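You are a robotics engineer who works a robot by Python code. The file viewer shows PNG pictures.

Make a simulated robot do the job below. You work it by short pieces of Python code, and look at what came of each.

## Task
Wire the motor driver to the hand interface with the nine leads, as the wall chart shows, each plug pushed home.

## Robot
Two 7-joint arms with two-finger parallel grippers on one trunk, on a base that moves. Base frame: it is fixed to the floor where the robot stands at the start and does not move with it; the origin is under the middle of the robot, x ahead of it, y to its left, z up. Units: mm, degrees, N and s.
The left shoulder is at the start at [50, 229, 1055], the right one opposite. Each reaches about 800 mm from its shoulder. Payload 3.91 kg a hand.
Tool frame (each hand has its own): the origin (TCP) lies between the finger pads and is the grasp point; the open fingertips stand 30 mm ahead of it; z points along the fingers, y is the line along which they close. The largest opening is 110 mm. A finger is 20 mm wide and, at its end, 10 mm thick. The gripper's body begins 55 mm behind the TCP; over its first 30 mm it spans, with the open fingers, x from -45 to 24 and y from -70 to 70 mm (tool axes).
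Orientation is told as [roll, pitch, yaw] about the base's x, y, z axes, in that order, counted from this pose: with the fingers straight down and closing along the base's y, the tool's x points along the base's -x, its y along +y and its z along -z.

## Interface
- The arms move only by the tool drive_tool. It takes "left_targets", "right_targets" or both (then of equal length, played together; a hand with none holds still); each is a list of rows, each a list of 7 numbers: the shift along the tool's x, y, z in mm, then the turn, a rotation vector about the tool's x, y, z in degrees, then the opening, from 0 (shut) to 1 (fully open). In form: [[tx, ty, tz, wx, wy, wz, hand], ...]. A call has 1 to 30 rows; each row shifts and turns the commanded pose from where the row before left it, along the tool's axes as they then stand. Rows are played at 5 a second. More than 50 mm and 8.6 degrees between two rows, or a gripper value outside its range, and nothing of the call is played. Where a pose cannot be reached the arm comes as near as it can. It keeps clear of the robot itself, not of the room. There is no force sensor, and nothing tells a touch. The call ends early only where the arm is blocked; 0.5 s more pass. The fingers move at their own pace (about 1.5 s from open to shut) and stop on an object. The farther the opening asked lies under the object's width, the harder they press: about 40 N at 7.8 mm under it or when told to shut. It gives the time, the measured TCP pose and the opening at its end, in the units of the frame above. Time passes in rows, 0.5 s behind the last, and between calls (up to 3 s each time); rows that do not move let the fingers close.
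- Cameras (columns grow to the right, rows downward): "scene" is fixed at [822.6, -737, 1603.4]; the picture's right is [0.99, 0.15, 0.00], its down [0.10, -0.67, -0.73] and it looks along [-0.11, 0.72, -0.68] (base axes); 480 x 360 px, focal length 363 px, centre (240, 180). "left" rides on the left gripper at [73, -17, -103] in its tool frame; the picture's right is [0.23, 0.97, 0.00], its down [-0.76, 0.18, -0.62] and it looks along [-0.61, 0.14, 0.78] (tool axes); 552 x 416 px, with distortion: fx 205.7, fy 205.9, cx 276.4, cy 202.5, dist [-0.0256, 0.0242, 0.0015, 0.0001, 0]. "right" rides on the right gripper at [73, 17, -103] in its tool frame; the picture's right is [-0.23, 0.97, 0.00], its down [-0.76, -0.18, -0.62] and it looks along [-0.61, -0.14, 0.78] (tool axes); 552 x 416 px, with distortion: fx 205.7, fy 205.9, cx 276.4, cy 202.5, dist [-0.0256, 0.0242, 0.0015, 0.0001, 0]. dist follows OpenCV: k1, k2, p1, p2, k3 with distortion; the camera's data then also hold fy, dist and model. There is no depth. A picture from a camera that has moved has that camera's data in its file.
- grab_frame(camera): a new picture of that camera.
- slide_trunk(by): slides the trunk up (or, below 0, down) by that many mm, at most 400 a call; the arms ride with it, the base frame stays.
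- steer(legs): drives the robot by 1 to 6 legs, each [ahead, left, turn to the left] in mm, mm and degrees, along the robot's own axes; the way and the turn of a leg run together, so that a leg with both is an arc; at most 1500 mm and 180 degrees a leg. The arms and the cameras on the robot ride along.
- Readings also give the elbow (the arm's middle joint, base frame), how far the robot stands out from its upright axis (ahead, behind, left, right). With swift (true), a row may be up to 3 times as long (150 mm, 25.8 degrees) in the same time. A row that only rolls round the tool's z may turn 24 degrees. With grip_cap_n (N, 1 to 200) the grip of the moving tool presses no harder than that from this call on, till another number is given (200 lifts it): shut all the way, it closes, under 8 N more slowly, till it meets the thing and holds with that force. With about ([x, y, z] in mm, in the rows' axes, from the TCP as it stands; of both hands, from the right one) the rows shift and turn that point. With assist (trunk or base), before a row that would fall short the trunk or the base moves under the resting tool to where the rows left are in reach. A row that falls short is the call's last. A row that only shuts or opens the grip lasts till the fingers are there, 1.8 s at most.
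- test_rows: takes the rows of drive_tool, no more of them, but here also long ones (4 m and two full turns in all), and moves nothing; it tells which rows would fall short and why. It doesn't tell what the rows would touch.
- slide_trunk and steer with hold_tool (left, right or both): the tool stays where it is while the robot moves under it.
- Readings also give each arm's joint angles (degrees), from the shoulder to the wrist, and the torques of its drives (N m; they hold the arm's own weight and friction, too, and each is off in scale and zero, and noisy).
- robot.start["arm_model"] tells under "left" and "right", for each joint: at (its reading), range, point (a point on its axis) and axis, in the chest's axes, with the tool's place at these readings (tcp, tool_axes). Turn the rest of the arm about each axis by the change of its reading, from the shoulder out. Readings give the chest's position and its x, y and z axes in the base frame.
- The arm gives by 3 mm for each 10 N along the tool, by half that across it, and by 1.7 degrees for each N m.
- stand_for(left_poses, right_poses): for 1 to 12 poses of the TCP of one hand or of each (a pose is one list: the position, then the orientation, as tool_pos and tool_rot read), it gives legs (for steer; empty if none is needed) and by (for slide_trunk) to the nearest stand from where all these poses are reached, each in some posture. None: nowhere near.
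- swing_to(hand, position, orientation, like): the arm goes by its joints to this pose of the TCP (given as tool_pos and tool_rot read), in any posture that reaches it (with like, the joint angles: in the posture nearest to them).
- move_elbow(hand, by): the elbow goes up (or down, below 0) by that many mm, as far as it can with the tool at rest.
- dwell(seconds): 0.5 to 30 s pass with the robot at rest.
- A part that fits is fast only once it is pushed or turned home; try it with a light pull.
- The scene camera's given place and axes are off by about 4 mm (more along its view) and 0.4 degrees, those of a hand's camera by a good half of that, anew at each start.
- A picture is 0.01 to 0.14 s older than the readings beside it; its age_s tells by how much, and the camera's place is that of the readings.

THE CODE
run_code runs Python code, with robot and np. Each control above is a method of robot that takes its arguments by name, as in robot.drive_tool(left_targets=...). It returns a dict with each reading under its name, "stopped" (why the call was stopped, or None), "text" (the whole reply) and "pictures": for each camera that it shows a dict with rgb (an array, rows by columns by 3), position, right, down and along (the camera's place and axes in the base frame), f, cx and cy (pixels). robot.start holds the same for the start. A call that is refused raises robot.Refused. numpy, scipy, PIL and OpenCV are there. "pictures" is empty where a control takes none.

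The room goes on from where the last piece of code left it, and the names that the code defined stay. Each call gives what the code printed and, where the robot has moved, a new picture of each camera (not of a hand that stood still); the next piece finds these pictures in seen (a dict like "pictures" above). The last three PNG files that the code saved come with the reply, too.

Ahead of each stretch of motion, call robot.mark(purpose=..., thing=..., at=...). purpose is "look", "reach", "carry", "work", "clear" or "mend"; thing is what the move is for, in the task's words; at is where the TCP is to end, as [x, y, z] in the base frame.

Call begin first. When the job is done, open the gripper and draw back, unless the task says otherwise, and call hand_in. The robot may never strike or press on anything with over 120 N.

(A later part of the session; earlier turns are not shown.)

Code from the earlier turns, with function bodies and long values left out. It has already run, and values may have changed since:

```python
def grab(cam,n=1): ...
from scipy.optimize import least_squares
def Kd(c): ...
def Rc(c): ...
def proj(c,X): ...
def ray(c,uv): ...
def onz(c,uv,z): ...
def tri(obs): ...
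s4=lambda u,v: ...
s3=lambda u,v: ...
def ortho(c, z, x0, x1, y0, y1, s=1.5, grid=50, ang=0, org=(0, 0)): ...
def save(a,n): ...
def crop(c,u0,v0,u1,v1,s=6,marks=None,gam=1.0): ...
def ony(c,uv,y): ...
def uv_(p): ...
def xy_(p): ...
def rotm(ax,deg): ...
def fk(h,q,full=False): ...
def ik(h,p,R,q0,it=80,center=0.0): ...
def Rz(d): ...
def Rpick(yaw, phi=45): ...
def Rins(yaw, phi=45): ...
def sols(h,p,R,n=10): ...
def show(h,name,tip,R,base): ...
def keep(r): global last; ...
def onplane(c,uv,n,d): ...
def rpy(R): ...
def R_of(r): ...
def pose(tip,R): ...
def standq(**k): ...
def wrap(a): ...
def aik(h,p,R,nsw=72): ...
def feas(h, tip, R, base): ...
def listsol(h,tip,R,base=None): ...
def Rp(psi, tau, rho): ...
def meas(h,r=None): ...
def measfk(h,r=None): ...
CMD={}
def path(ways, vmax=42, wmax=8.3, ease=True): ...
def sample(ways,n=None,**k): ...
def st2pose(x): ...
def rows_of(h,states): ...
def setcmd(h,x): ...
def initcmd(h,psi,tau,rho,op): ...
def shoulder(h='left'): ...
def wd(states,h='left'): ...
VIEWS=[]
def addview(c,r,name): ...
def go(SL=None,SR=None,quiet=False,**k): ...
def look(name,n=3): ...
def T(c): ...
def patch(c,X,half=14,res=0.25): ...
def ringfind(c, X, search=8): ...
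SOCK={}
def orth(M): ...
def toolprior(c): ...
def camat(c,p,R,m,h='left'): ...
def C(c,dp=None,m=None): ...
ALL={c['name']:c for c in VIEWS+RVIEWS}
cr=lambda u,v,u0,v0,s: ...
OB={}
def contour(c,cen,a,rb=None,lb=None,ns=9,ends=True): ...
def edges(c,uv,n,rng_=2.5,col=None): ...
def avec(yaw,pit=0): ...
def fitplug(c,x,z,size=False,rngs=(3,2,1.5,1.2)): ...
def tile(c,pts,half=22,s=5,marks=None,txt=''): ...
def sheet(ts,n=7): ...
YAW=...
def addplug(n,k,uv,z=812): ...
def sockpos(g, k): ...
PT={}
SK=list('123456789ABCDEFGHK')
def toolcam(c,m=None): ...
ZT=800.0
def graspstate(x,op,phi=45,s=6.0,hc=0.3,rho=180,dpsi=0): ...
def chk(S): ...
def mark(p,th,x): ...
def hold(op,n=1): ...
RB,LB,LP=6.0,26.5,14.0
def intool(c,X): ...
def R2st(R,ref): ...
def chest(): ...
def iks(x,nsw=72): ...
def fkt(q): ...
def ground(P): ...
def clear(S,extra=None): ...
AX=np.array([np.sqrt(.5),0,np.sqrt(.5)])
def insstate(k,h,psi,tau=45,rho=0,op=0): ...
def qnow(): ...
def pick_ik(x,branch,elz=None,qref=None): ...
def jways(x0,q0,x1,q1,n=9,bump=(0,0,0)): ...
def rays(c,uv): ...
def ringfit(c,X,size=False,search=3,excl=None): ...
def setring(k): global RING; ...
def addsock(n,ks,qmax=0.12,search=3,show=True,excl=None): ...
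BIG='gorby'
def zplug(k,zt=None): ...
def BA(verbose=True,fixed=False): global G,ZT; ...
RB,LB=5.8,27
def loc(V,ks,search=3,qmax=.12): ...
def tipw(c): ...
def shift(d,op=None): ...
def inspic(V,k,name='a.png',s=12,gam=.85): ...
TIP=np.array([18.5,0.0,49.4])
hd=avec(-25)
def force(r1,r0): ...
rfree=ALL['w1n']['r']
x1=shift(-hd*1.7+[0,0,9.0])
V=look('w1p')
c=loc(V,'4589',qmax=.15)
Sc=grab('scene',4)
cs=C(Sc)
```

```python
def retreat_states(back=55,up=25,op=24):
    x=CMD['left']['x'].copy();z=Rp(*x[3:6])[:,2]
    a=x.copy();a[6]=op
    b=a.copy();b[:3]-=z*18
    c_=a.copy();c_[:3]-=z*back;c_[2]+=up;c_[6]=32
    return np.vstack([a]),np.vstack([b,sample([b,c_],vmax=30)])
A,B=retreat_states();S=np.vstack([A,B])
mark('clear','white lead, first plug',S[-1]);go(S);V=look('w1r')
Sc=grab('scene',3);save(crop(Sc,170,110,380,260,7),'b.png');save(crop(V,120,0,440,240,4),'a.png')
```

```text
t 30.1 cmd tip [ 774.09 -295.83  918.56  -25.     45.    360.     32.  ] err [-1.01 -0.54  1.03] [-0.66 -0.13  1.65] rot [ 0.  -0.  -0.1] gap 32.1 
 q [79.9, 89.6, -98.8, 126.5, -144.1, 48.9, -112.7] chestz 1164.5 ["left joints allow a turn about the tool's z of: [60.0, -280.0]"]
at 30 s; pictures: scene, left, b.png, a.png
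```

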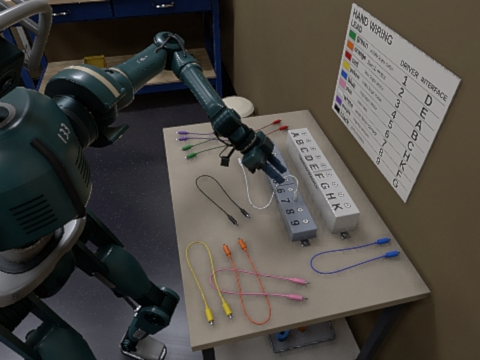

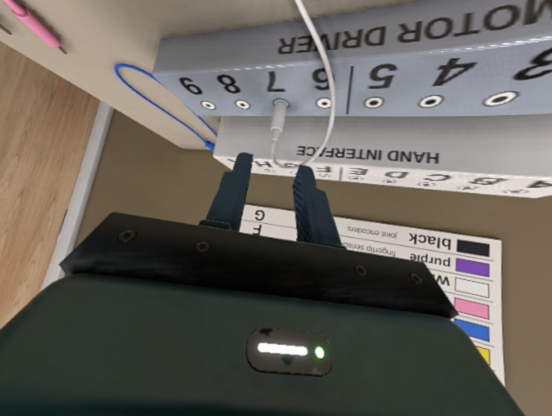

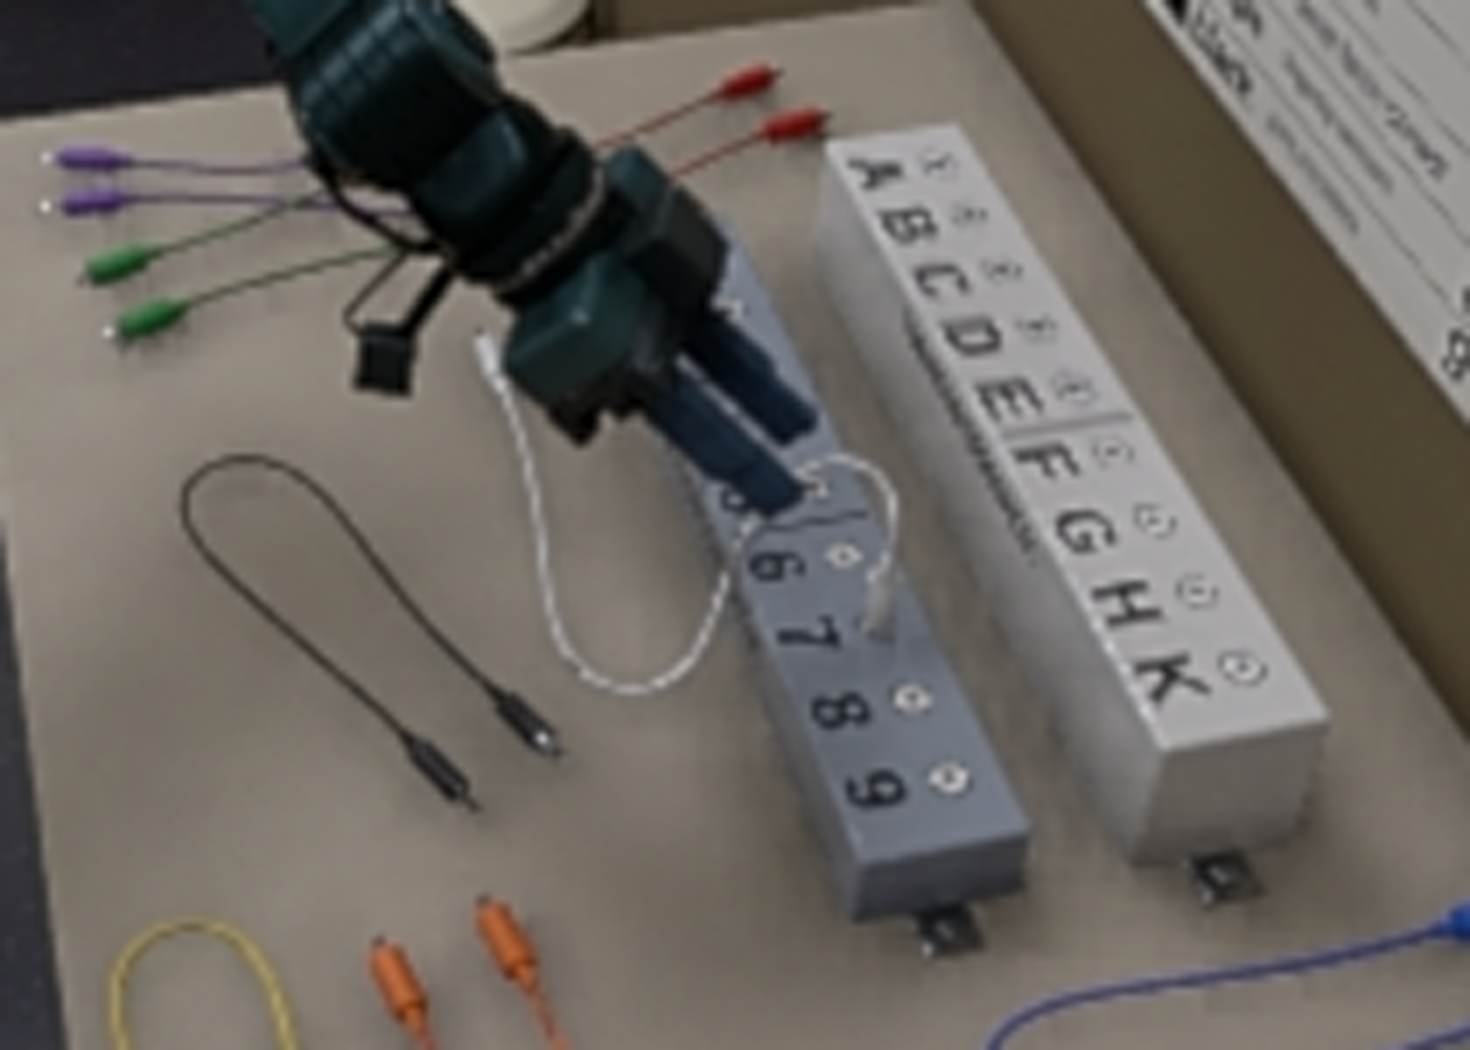

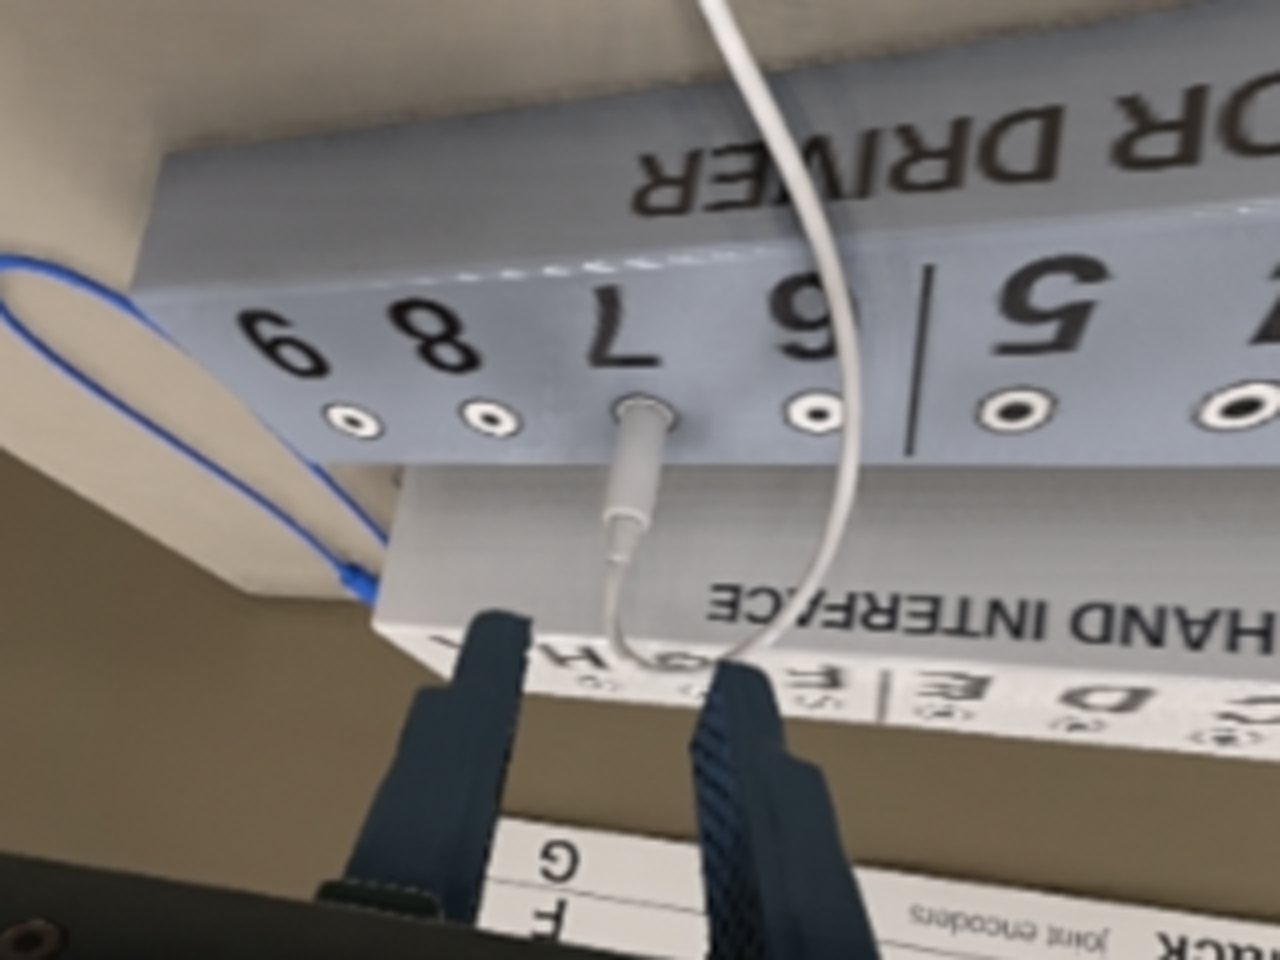

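```python
cs=C(Sc);A_=onz(cs,cr(483,340,170,110,7),807);B_=onz(cs,cr(503,395,170,110,7),807);print(A_,B_)
x,res,g=fitplug(cs,[*onz(cs,cr(490,360,170,110,7),807)[:2],92],807,False,(1.5,1));print(x,res)
def prestate(x,h=55,back=10,op=32,phi=45):
    g_=graspstate(x,op,phi);g_[:3]+=[0,0,h]-back*avec(x[2]);return g_
def jpath(q0,q1,n=20):
    S=[];ref=CMD['left']['x'][3:6]
    for t in np.linspace(0,1,n+1)[1:]:
        p,R=fkt(q0+(q1-q0)*t);ref=R2st(R,ref);S.append(np.r_[p+30*R[:,2],ref,0])
    return np.array(S)
OFF=np.array([-0.9,0.1,0.2])
xp=prestate([x[0],x[1],93]);qp=pick_ik(xp,-1);print(xp,qp)
S=jpath(qnow(),qp);print(np.c_[np.round(S[:,:6]),clear(S)])
```

```text
[701.16 -58.1  807.  ] [701.28 -99.88 807.  ]
[701.89 -74.68  87.32] 0.26302640888931883
[703.26 -83.7  863.21  93.    45.   180.    32.  ] [ 101.89   74.49 -131.98  104.79   67.94 -101.65  -20.92]
[[ 750. -325.  908.  -39.   42.  337.   70.]
 [ 730. -353.  907.  -53.   43.  314.   91.]
 [ 715. -379.  915.  -64.   47.  293.   98.]
 [ 708. -401.  931.  -70.   54.  274.  112.]
 [ 710. -418.  950.  -72.   61.  258.  120.]
 [ 722. -429.  970.  -71.   68.  243.  123.]
 [ 741. -432.  988.  -67.   74.  229.  130.]
 [ 767. -427. 1002.  -61.   78.  216.  141.]
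 [ 796. -414. 1009.  -54.   81.  203.  142.]
 [ 826. -393. 1008.  -45.   81.  190.  138.]
 [ 852. -365. 1000.  -35.   80.  179.  129.]
 [ 873. -331.  984.  -25.   77.  168.   96.]
 [ 885. -294.  963.  -15.   72.  160.   73.]
 [ 887. -254.  939.   -4.   66.  154.   48.]
 [ 877. -215.  914.    8.   59.  150.   38.]
 [ 857. -178.  891.   21.   52.  149.   31.]
 [ 827. -145.  872.   37.   47.  153.   20.]
 [ 790. -118.  861.   55.   43.  160.   10.]
 [ 747.  -97.  857.   74.   42.  170.   14.]
 [ 703.  -84.  863.   93.   45.  180.   52.]]
at 30 s; pictures: none, as the robot has not moved
```

```python
def jcart(x0,q0,x1,q1,bump=(0,0,0),n=13,pos=None):
    # wrist joints run linearly; the arm joints keep the fingertips on a chosen arc
    W=[];ref=x0[3:6];dq=np.zeros(7);Q=[]
    for t in np.linspace(0,1,n+2)[1:-1]:
        P=(x0[:3]+(x1[:3]-x0[:3])*t+np.array(bump)*np.sin(np.pi*t)) if pos is None else pos(t)
        ql=q0+(q1-q0)*t
        def f(d):
            p,R=fkt(ql+np.r_[d,0,0,0]);return np.r_[(p+30*R[:,2]-OFF-P)*.5,d*.15]
        d=least_squares(f,dq[:4]).x;dq[:4]=d;q=ql+dq;Q.append(q)
        p,R=fkt(q);ref=R2st(R,ref);W.append(np.r_[p+30*R[:,2]-OFF,ref,x0[6]+(x1[6]-x0[6])*t])
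    x1=x1.copy();x1[3:6]=R2st(Rp(*x1[3:6]),ref)
    return np.array(W),x1,np.array(Q)
def chk(S,quiet=False):
    k=int(np.ceil(len(S)/30));St=S[::-1][::k][::-1]
    t=robot.test_rows(left_targets=rows_of('left',St))['text']
    if not quiet or not t.startswith('every'):print(len(S),'rows;',t[:260])
    return t.startswith('every')
def run(S):
    k=int(np.ceil(len(S)/30))
    for part in np.array_split(S,k):
        r=go(part)
        if r['stopped']:break
    return r
x0=CMD['left']['x'];xp2=xp+[0,0,20,0,0,0,0];qp2=pick_ik(xp2,-1)
W,xe,Q=jcart(x0,qnow(),xp2,qp2,(0,-30,55));print(np.round(np.c_[W,Q]))
S=sample([x0,*W,xe,xe-[0,0,20,0,0,0,0]]);chk(S);print(clear(S))
```

```text
[[ 769. -287.  928.  -36.   43.  330.   32.   73.   95.  -89.  124. -128.   40. -106.]
 [ 764. -279.  937.  -46.   45.  300.   32.   64.   99.  -81.  122. -111.   30.  -99.]
 [ 759. -269.  945.  -51.   48.  274.   32.   54.  103.  -75.  121.  -95.   21.  -92.]
 [ 754. -259.  951.  -52.   52.  251.   32.   44.  108.  -69.  121.  -78.   12.  -85.]
 [ 749. -247.  955.  -50.   54.  230.   32.   33.  112.  -64.  123.  -62.    2.  -79.]
 [ 744. -234.  957.  -44.   54.  213.   32.   23.  117.  -60.  127.  -45.   -7.  -72.]
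 [ 739. -220.  956.  -35.   52.  199.   32.   14.  122.  -56.  131.  -29.  -16.  -65.]
 [ 734. -204.  952.  -25.   49.  188.   32.    7.  126.  -50.  136.  -13.  -26.  -58.]
 [ 729. -187.  945.  -12.   46.  180.   32.   -1.  129.  -43.  138.    4.  -35.  -51.]
 [ 724. -168.  936.    3.   43.  176.   32.   -8.  130.  -35.  139.   20.  -44.  -44.]
 [ 719. -148.  925.   21.   40.  176.   32.  -16.  130.  -26.  137.   37.  -53.  -38.]
 [ 714. -127.  912.   42.   40.  177.   32.  -26.  129.  -15.  132.   53.  -63.  -31.]
 [ 709. -106.  898.   66.   41.  179.   32.  -36.  127.   -5.  122.   70.  -72.  -24.]]
37 rows; every row is in reach
[73, 75, 76, 78, 80, 89, 90, 91, 92, 123, 124, 124, 124, 123, 122, 120, 118, 131, 129, 142, 141, 140, 138, 135, 131, 126, 121, 116, 111, 106, 101, 96, 91, 87, 85, 80, 52]
at 30 s; pictures: scene
```

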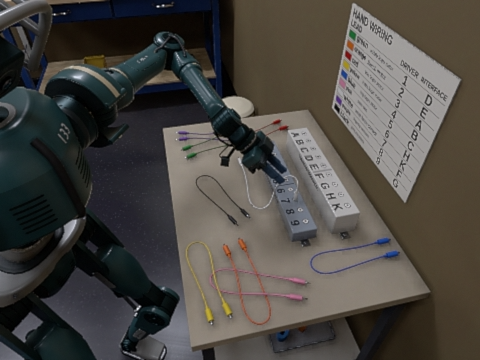

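```python
mark('reach','white lead, second plug',S[-1]);run(S);V=look('w2pre');ALL['w2pre']=V;c=C(V)
x,res,g=fitplug(c,[x[0],x[1],90],zplug('w'),False,(4,3,2,1.2));print(x,res,'off',c['tp']-CMD['left']['p'])
save(crop(V,200,90,360,240,7,contour(c,np.array([x[0],x[1],zplug('w')]),avec(x[2]))[0]),'a.png')
```

```text
t 34.2 cmd tip [ 739.17 -220.11  955.6   -35.5    52.03  198.65   32.  ] err [-0.95  0.34 -0.56] [-1.66 -0.44  0.58] rot [ 0.12 -0.18  0.18] gap 32.1 
 q [97.1, 116.4, -110.9, 131.7, -123.4, 32.0, 8.2] chestz 1163.0 ["left joints allow a turn about the tool's z of: [230.0, -190.0]"]
t 38.4 cmd tip [703.26 -83.7  863.21  93.    45.   180.    32.  ] err [-1.94  0.89  1.18] [-2.27  0.46  0.13] rot [0.09 0.15 0.14] gap 32.1 
 q [96.0, 75.9, -124.7, 105.2, -113.8, 103.9, 158.3] chestz 1163.8 ["left joints allow a turn about the tool's z of: [330.0, -10.0]"]
[701.91 -74.69  92.14] 0.25292022709377393 off [-2.41  0.64  0.71]
at 38 s; pictures: scene, left, a.png
```

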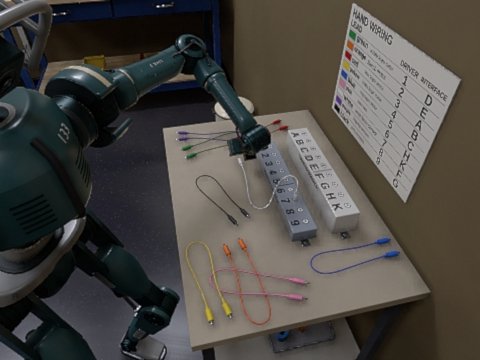

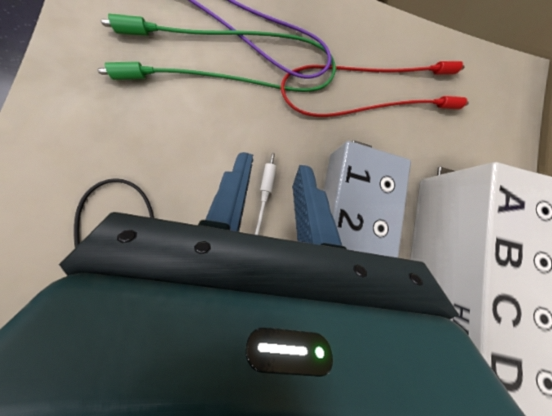

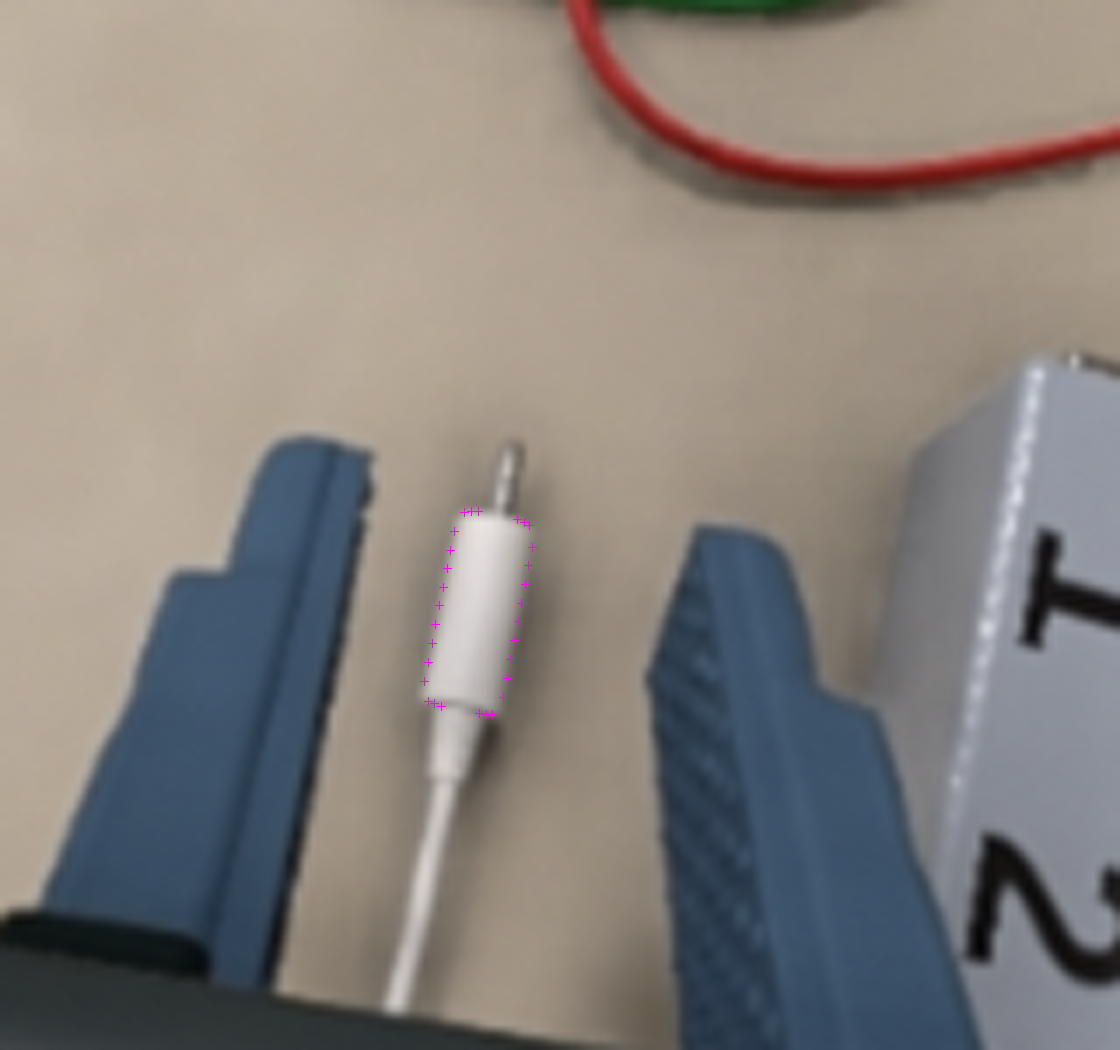

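```python
ALL['w1r']=[v for v in VIEWS if v['name']=='w1r'][0]
for n in('w1i','w1s','w1s2','w1p'):
    for key in [kk for kk in OB if kk[0]==n]: del OB[key]
loc(ALL['w1r'],'34589');c=loc(V,'12ABC')
def setsize(k):
    global RB,LB
    RB,LB=(6.8,27) if k[0] in BIG else (5.7,27)
for k in('g0','g1','r0','r1'):
    setsize(k);x_,res,g=fitplug(c,[*PT[k],YAW[k]],zplug(k),True,(2,1.5,1));OB['w2pre',k]=proj(c,[x_[0],x_[1],zplug(k)])[0];print(k,x_,res,PT[k])
BA(True);c=C(V)
print('driver front/back',onz(c,cr(1030,372,200,90,7),SOCK['1'][2]),onz(c,(410,159),SOCK['1'][2]),'itf',onz(c,(497,163),SOCK['A'][2]))
setsize('w');x,res,g=fitplug(c,x,zplug('w'),True);print(x,res,'off',c['tp']-CMD['left']['p'])
```

```text
w1r 3(0.3,-0.2 q0.06) 4(0.3,-0.3 q0.06) 5(0.3,-0.3 q0.05) 8(0.3,-0.3 q0.05) 9(0.3,-0.3 q0.04)
  dp [-0.22  0.31 -0.07 -0.    0.   -0.01] res px 0.06
w2pre 1(0.6,0.2 q0.04) 2(0.7,0.1 q0.04)
  dp [-0.35 -0.07 -0.39  0.    0.01 -0.01] res px 0.06
g0 [ 545.38   -8.05 -157.33    6.71   27.31] 0.03347533927494131 [545.85  -6.99]
g1 [ 535.92   37.89 -160.78    6.75   27.34] 0.06934875413356581 [535.74  39.18]
r0 [901.06  75.44  14.08   6.5   27.34] 0.03205850911557637 [901.81  75.93]
r1 [889.02 119.45  18.97   6.49  27.07] 0.03972459619472064 [890.25 120.32]
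left [ 1.56  2.61 -0.74  0.02  0.06  0.21] [0.27 0.24 0.44 0.05 0.04 0.04] 
G [ 809.29 -228.58  840.23   -0.18   42.    924.29 -229.    875.3    -0.18   42.  ] 
ZT 800.8500008758523 0.45379401499384364 chi 159.1010397397787 312
w1pre rms 0.08 [-0.2  -0.45  0.34  0.02 -0.02 -0.04] []
L3 rms 0.17 [ 0.11  0.24 -0.02 -0.02 -0.02  0.03] [('FR', [-0.2, 0.7])]
L2 rms 0.22 [ 0.03 -0.38 -0.27 -0.04 -0.    0.05] [('FL', [-0.1, -1.1])]
R2 rms 0.16 [-0.59  0.34  0.4   0.03  0.03  0.03] []
S rms 0.27 None [('FR', [-0.7, -1.2])]
R0 rms 0.24 [ 0.32 -0.42 -0.41 -0.04 -0.01 -0.03] []
L0 rms 0.70 [ 0.2  -0.19  0.2  -0.01 -0.01 -0.01] [('FL', [0.5, 2.1])]
w1g0 rms 0.04 [-0.21  0.48  0.32 -0.    0.   -0.01] []
w1h rms 0.03 [ 0.87 -0.11 -1.01  0.01 -0.01 -0.01] []
w1g rms 0.05 [-0.24  0.12  0.57 -0.02  0.    0.01] []
w1n rms 0.04 [ 0.18 -0.08  0.29 -0.04 -0.    0.  ] []
w1r rms 0.02 [-0.2   0.42 -0.12 -0.    0.   -0.  ] []
w2pre rms 0.12 [-0.29 -0.03 -0.2   0.04  0.01 -0.06] []
driver front/back [763.36 -32.47 840.23] [830.18 -29.83 840.23] itf [879.15 -31.54 875.3 ]
[701.45 -74.41  92.24   5.4   26.22] 0.07637606374855277 off [-2.7   0.61  0.5 ]
at 38 s; pictures: none, as the robot has not moved
```

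```python
def ground(P):
    z=np.full(len(P),ZT);m=(P[:,1]<-25)&(P[:,1]>-432)
    z[m&(P[:,0]>760)&(P[:,0]<833)]=840.3;z[m&(P[:,0]>876)&(P[:,0]<949)]=875.3;z[P[:,0]>1038]=3000;return z
def near(x):   # bring the angles of a state next to the commanded ones
    x=np.array(x,float);x0=CMD['left']['x'];x[3]=x0[3]+wrap(x[3]-x0[3]);x[5]=x0[5]+wrap(x[5]-x0[5]);return x
def grasp(x,name,thing,phi=45,op=26,hc=0.3,dpsi=0):
    global V,OFF
    c=C(V);OFF=c['tp']-CMD['left']['p']
    gs=near(graspstate(x,op,phi,hc=hc,dpsi=dpsi));sh=gs.copy();sh[6]=0
    S=np.vstack([sample([CMD['left']['x'],gs+[0,0,12,0,0,0,0]],vmax=25),gs+[0,0,3,0,0,0,0],gs,sh])
    if not chk(S):return
    mark('reach',thing,gs);go(S);V=look(name);ALL[name]=V;c=C(V);print('off',c['tp']-CMD['left']['p'])
    tc=toolcam(V);m=np.vstack([proj(tc,[TIP]),contour(tc,TIP-(LP+LB/2)*AX,AX)[0]])
    save(crop(V,250,125,305,215,13,m,.8),'a.png')
grasp(x,'w2g','white lead, second plug')
```

```text
5 rows; every row is in reach
t 40.1 cmd tip [704.11 -73.95 807.72  92.24  45.   180.     0.  ] err [-2.08  0.35  0.07] [-1.64 -0.01 -0.3 ] rot [ 0.09  0.14 -0.19] gap 10.2 
 q [87.8, 72.1, -126.3, 99.6, -115.7, 94.7, 160.4] chestz 1163.8 ["left joints allow a turn about the tool's z of: [330.0, -10.0]"]
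off [-1.46  0.36 -0.35]
at 40 s; pictures: scene, left, a.png
```

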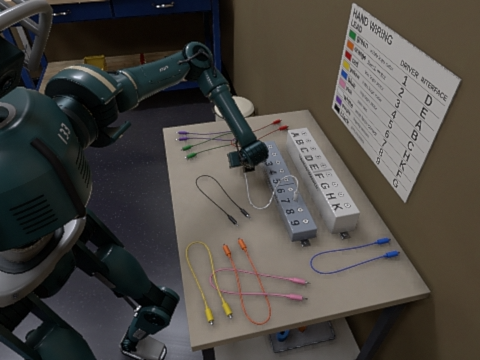

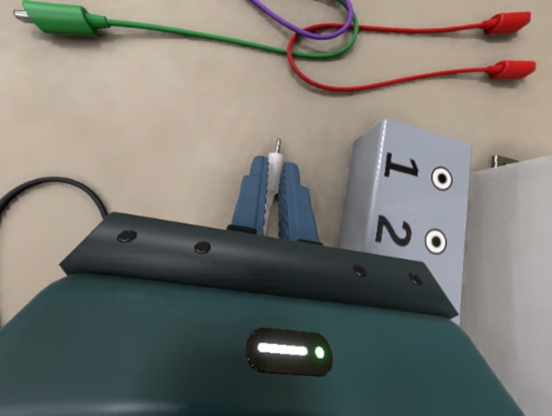

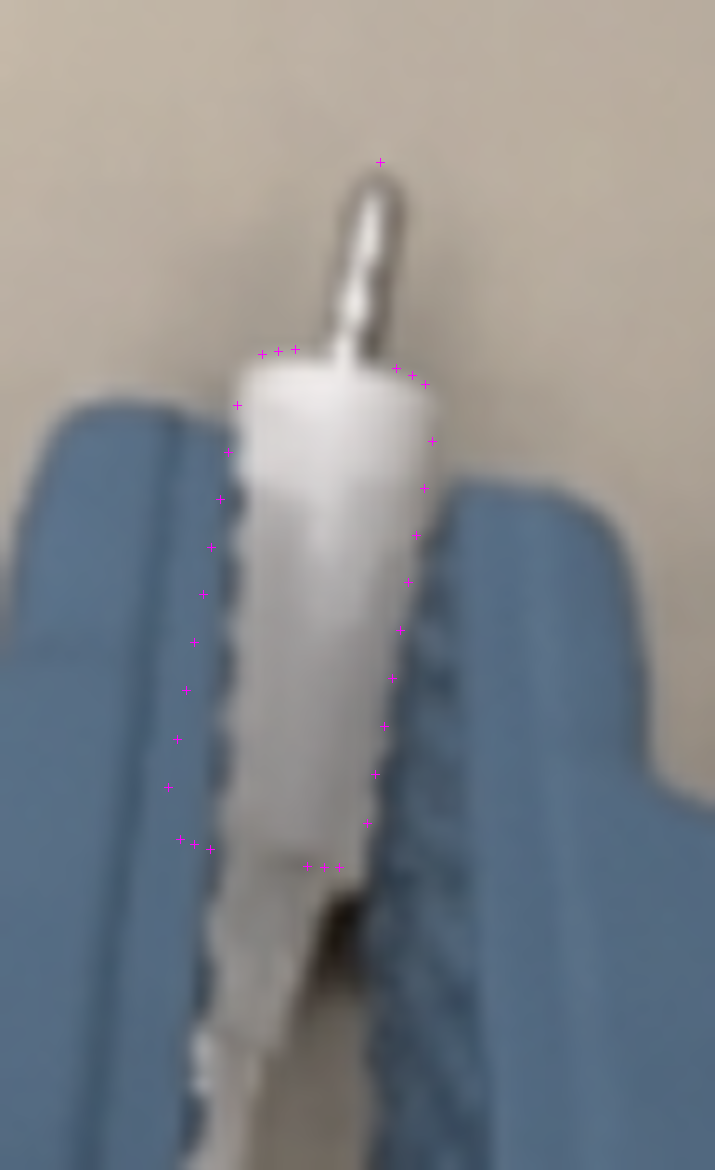

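```python
def settip(V,uvpix,k):
    global TIP
    c=C(V);TIP=intool(c,onz(c,uvpix,zplug(k)));print('TIP',TIP)
loc(V,'12');settip(V,cr(378,172,250,125,13),'w')
def flip(x):  # same pose, written with a negative tilt
    x=np.array(x,float);x[3]-=180;x[4]=-x[4];x[5]-=180;return x
OFF=np.array([-1.2,0.2,0.])
x0=flip(CMD['left']['x']);setcmd('left',x0);print(x0)
xg=insstate('K',18,-65)
S=sample([x0,x0+[0,-8,50,0,12,0,0],[735,-230,950,-82,0,0,0],[810,-375,975,-72,30,0,0],xg+[-12,-3,28,0,-2,0,0],xg]);print(clear(S,TIP))
if chk(S):
    mark('carry','white lead, second plug to interface socket K',xg);run(S);V=look('w2h');ALL['w2h']=V;c=C(V)
    m=proj(c,[tipw(c),*[SOCK[k] for k in SK]])
    save(crop(V,120,0,440,240,5,m),'a.png')
    Sc=grab('scene',3);save(crop(Sc,200,120,400,280,7),'b.png')
```

```text
w2g 1(0.7,0.1 q0.05) 2(0.8,0.1 q0.05)
  dp [-0.58 -0.08 -0.16  0.01  0.   -0.01] res px 0.07
TIP [18.09 -0.01 48.9 ]
[704.11 -73.95 807.72 -87.76 -45.     0.     0.  ]
[36, 64, 88, 106, 121, 131, 119, 104, 108, 108, 85, 51, 18]
13 rows; every row is in reach
t 43.3 cmd tip [ 924.72 -396.68  919.46  -65.     45.      0.      0.  ] err [-1.7  -1.79  1.83] [-2.37 -2.44  0.75] rot [-0.15 -0.15  0.07] gap 10.1 
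 q [80.8, 60.1, -92.8, 66.7, -61.2, 39.8, 138.4] chestz 1164.6 ["left joints allow a turn about the tool's z of: [310.0, -60.0]"]
at 45 s; pictures: scene, left, a.png, b.png
```

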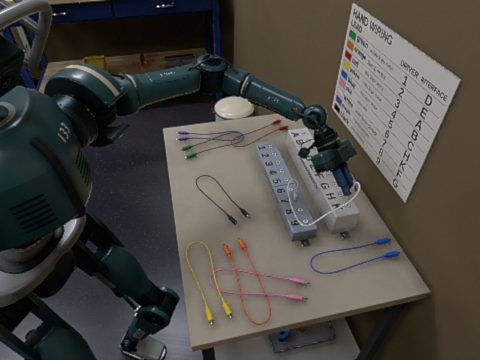

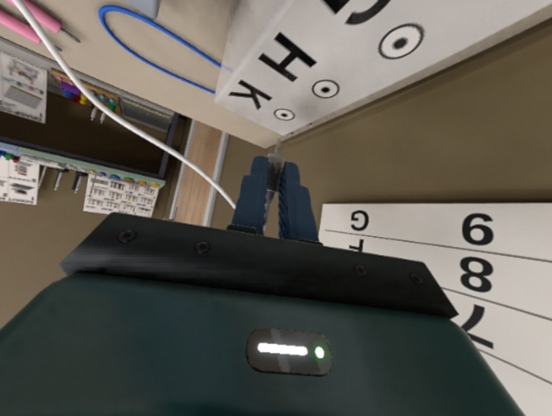

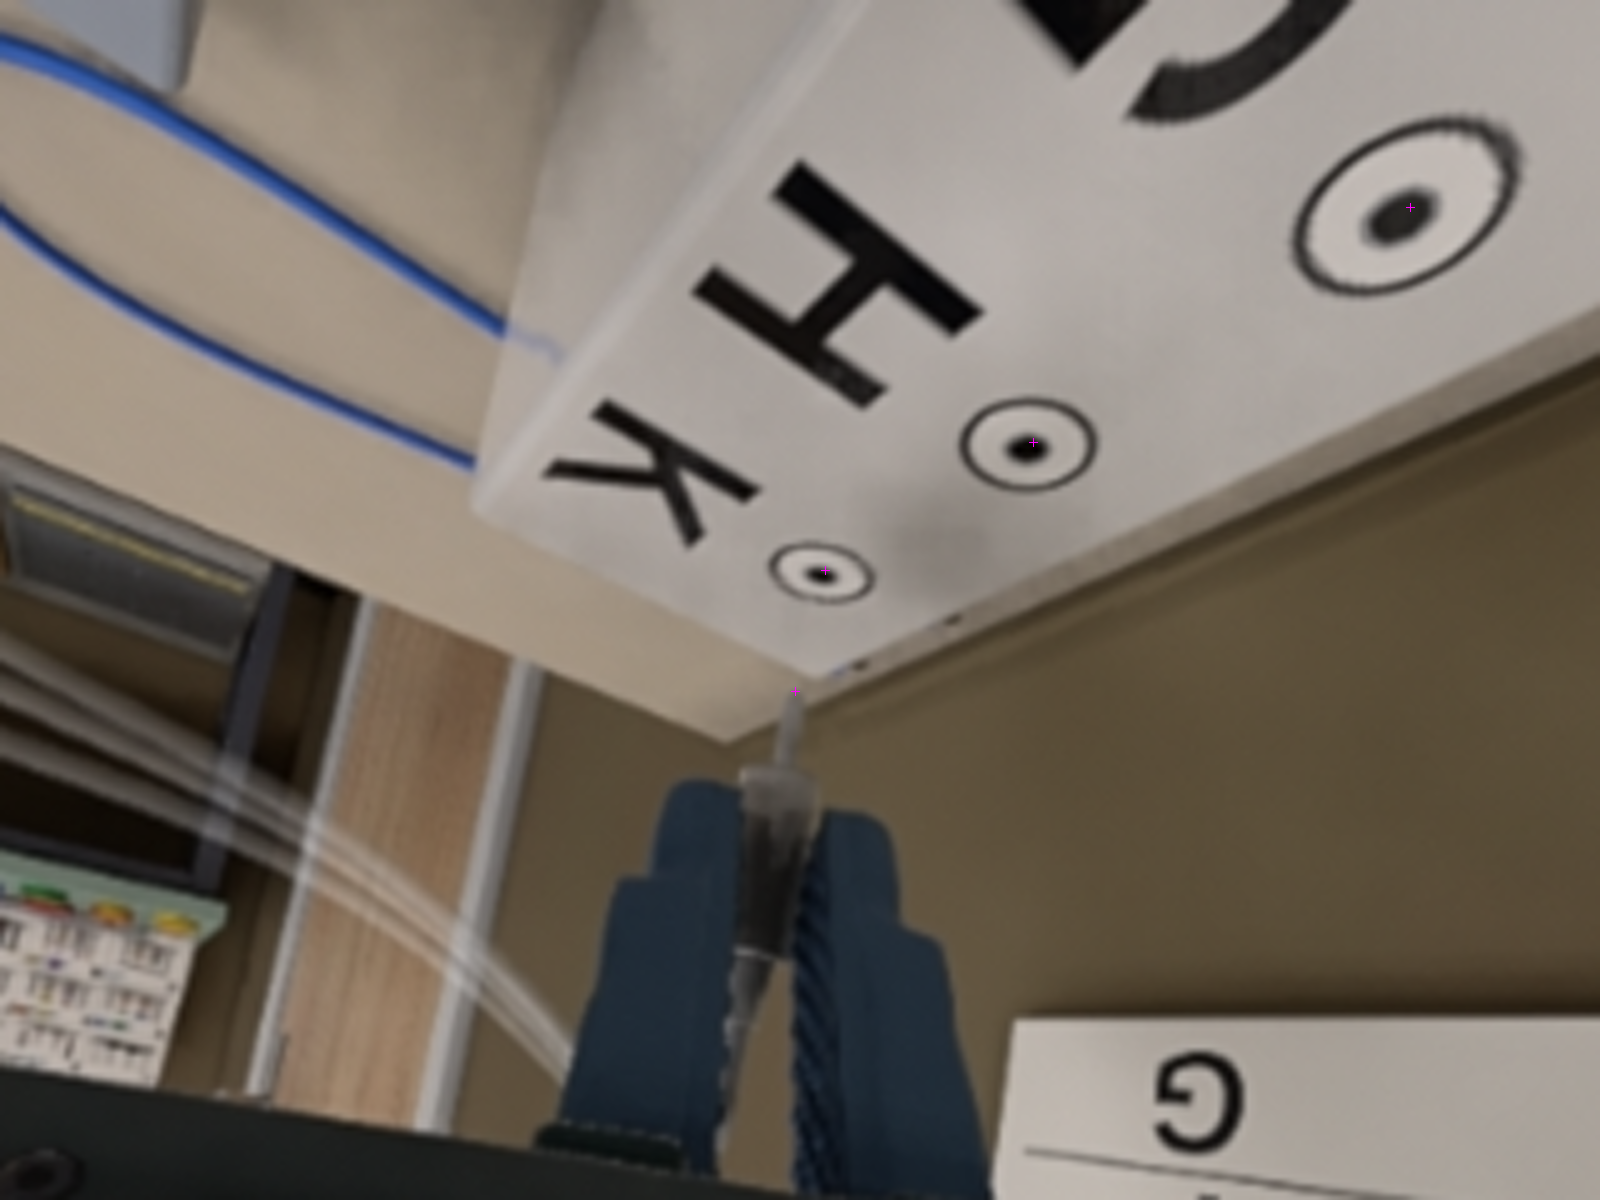

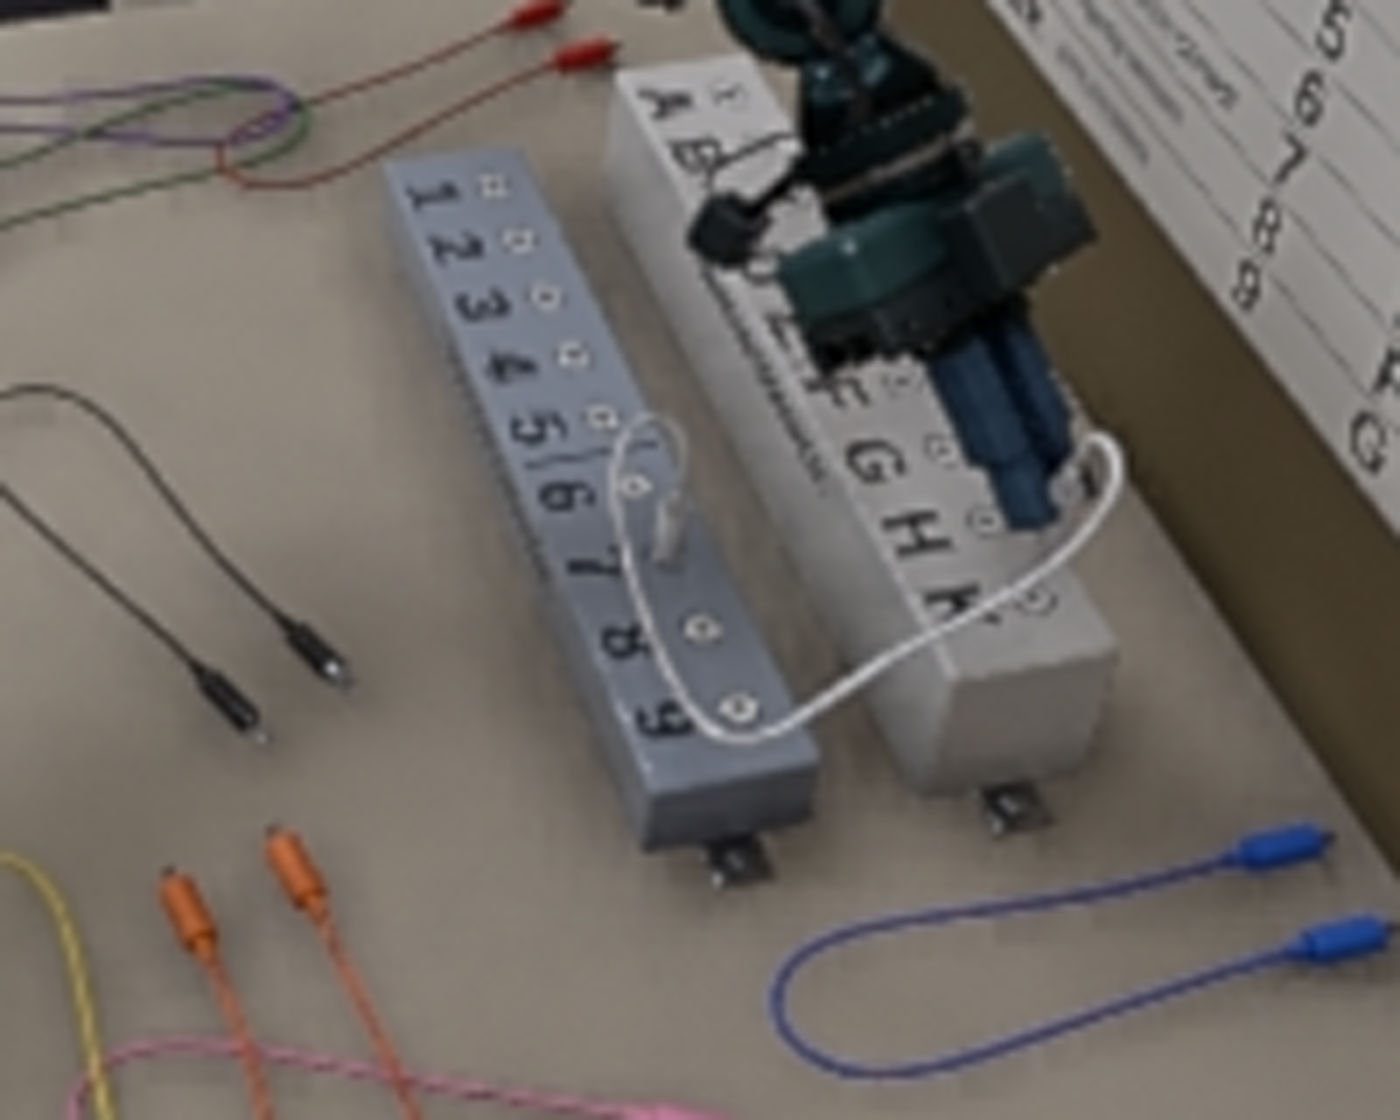

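```python
keep(robot.grab_frame(camera='left')) if False else None
V=look('w2h');c=loc(V,'GHK',search=3,qmax=.2);BA(False);c=C(V);print(V['dp'],'tip-socket',tipw(c)-SOCK['K'],'off',c['tp']-CMD['left']['p']);inspic(V,'K')
print(robot.grab_frame(camera='left').keys())
```

```text
w2h H(0.2,-1.2 q0.07) K(0.3,-1.5 q0.06)
  dp [ 0.23  0.68 -0.53  0.01 -0.   -0.  ] res px 0.02
left [ 1.59  2.55 -0.8   0.02  0.06  0.19] [0.24 0.23 0.35 0.05 0.03 0.04] 
G [ 809.3  -228.62  840.31   -0.2    42.    924.04 -229.3   875.74   -0.2    42.  ] 
ZT 800.9061219792954 0.4055501445109354 chi 162.39003289742539 320
[ 0.05  0.31 -0.17  0.   -0.   -0.  ] tip-socket [-0.31 -1.08 18.92] off [-1.94 -1.06  1.29]
dict_keys(['stopped', 'text', 'taken', 'pictures'])
at 45 s; pictures: a.png
```

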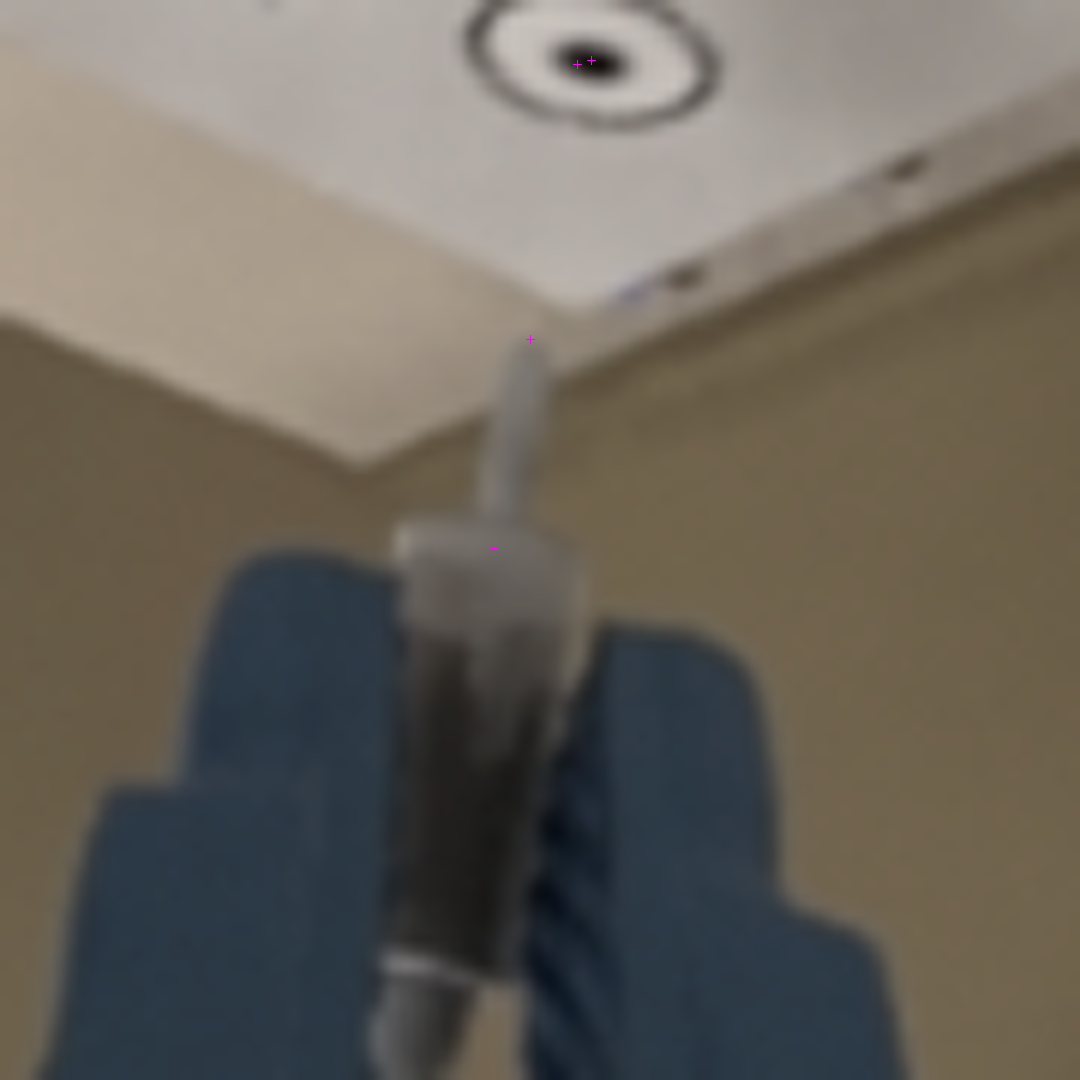

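```python
def approach(k,ks,name,thing,h=2.5,qmax=.2):
    global V
    d=tipw(C(V))-SOCK[k];x1=shift(-d+[0,0,h]);S=np.array([x1+[0,0,(d[2]-h)*.35,0,0,0,0],x1]) if d[2]-h>8 else np.array([x1])
    mark('carry',thing,x1);go(S);V=look(name);c=loc(V,ks,qmax=qmax);print('tip-socket',tipw(c)-SOCK[k]);inspic(V,k)
approach('K','GHK','w2n','white lead, second plug to interface socket K')
```

```text
t 46.1 cmd tip [ 925.03 -395.6   903.04  -65.     45.      0.      0.  ] err [-1.46 -0.4  -0.15] [-1.99 -0.73 -0.47] rot [-0.18 -0.08  0.1 ] gap 10.1 
 q [78.4, 59.6, -92.3, 65.5, -60.0, 38.4, 136.2] chestz 1164.6 ["left joints allow a turn about the tool's z of: [310.0, -40.0]"]
w2n G(-0.1,1.9 q0.11) H(-0.1,2.4 q0.10) K(0.1,3.1 q0.14)
  dp [-1.06 -1.2   1.    0.01  0.   -0.03] res px 0.2
tip-socket [-0.71  0.42  2.24]
at 46 s; pictures: scene, left, a.png
```

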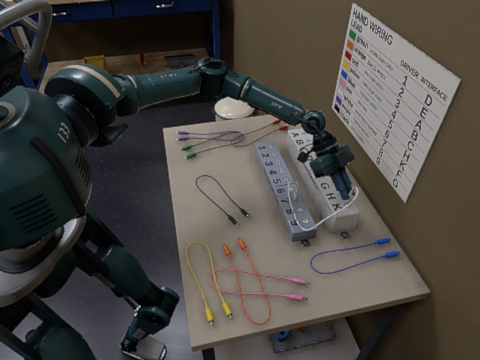

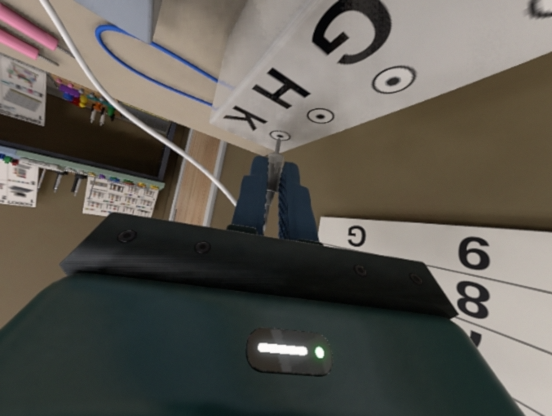

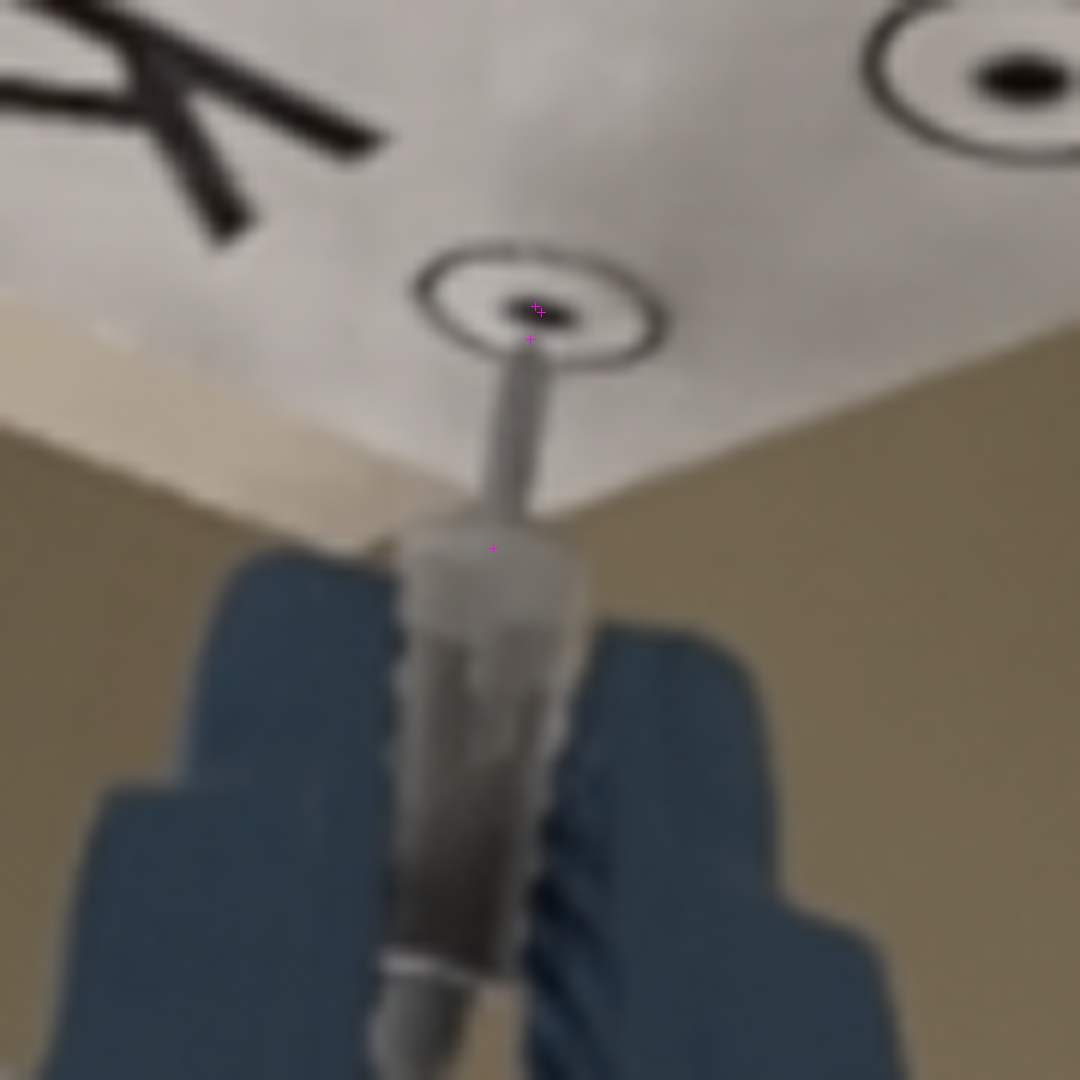

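```python
def insert(k,ks,name,thing,over=8.0,qmax=.22,pull=1.3):
    global V
    rfree=V['r'];d=tipw(C(V))-SOCK[k];base=shift(-d);out=[]
    at=lambda dep:base-np.array([0,0,dep,0,0,0,0])
    mark('work',thing,at(LP))
    go(np.array([at(-min(d[2],2.0)*.6),at(3),at(7)]));V=look(name+'i',2);c=loc(V,ks,qmax=qmax);e=tipw(c)-SOCK[k];print('IN',e,force(last,rfree));out.append(inspic(V,k,s=7))
    if e[2]<-3.0:
        go(np.array([at(12),at(17),at(LP+over-2),at(LP+over)]));V=look(name+'s',2);c=loc(V,ks,qmax=qmax);e=tipw(c)-SOCK[k];print('PRESS',e,force(last,rfree));out.append(inspic(V,k,s=7))
        if e[2]<-13.6:
            go(np.array([at(LP+2),at(LP-pull)]));V=look(name+'p',2);c=loc(V,ks,qmax=qmax);e=tipw(c)-SOCK[k];print('PULL',e,force(last,rfree));out.append(inspic(V,k,s=7))
    save(np.hstack(out),'a.png')
    for key in [kk for kk in OB if kk[0] in(name+'i',name+'s',name+'p')]: del OB[key]
insert('K','GH','w2','white lead, second plug into interface socket K')
```

```text
t 47.3 cmd tip [ 925.73 -396.02  893.79  -65.     45.      0.      0.  ] err [-1.5   0.08  2.69] [-2.06 -0.31  3.23] rot [-0.3  -0.06 -0.07] gap 10.1 
 q [79.6, 59.1, -95.4, 64.8, -56.9, 37.0, 134.2] chestz 1163.5 ["left joints allow a turn about the tool's z of: [310.0, -40.0]"]
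w2i G(-0.3,1.2 q0.11) H(-0.4,1.8 q0.10)
  dp [-0.56 -0.67  0.76 -0.02  0.    0.01] res px 0.1
IN [ 0.   -0.09 -4.39] [ 2.12 -2.04 -5.04]
t 48.2 cmd tip [ 925.73 -396.02  878.79  -65.     45.      0.      0.  ] err [-2.2   1.    8.49] [-1.92  0.34  6.99] rot [-0.63 -0.3  -0.1 ] gap 10.5 
 q [77.5, 58.5, -94.4, 63.5, -55.3, 36.3, 131.9] chestz 1163.1 ["left joints allow a turn about the tool's z of: [310.0, -70.0]"]
w2s G(-0.7,2.0 q0.12) H(-0.9,2.9 q0.11)
  dp [-0.52 -1.23  0.91 -0.02  0.    0.01] res px 0.13
PRESS [ -0.14  -0.05 -14.15] [  5.32  -3.39 -12.52]
t 48.8 cmd tip [ 925.73 -396.02  888.09  -65.     45.      0.      0.  ] err [-2.03  0.61 -0.51] [-2.35 -1.39 -1.75] rot [-0.15  0.09 -0.14] gap 10.5 
 q [78.3, 58.6, -95.0, 64.0, -56.2, 36.7, 133.1] chestz 1162.7 ["left joints allow a turn about the tool's z of: [310.0, -70.0]"]
w2p G(-0.4,1.3 q0.11) H(-0.5,2.0 q0.11)
  dp [-0.59 -0.76  0.72 -0.02  0.    0.01] res px 0.09
PULL [ -0.2   -0.02 -14.08] [ 1.24 -0.69  0.24]
at 49 s; pictures: scene, left, a.png
```

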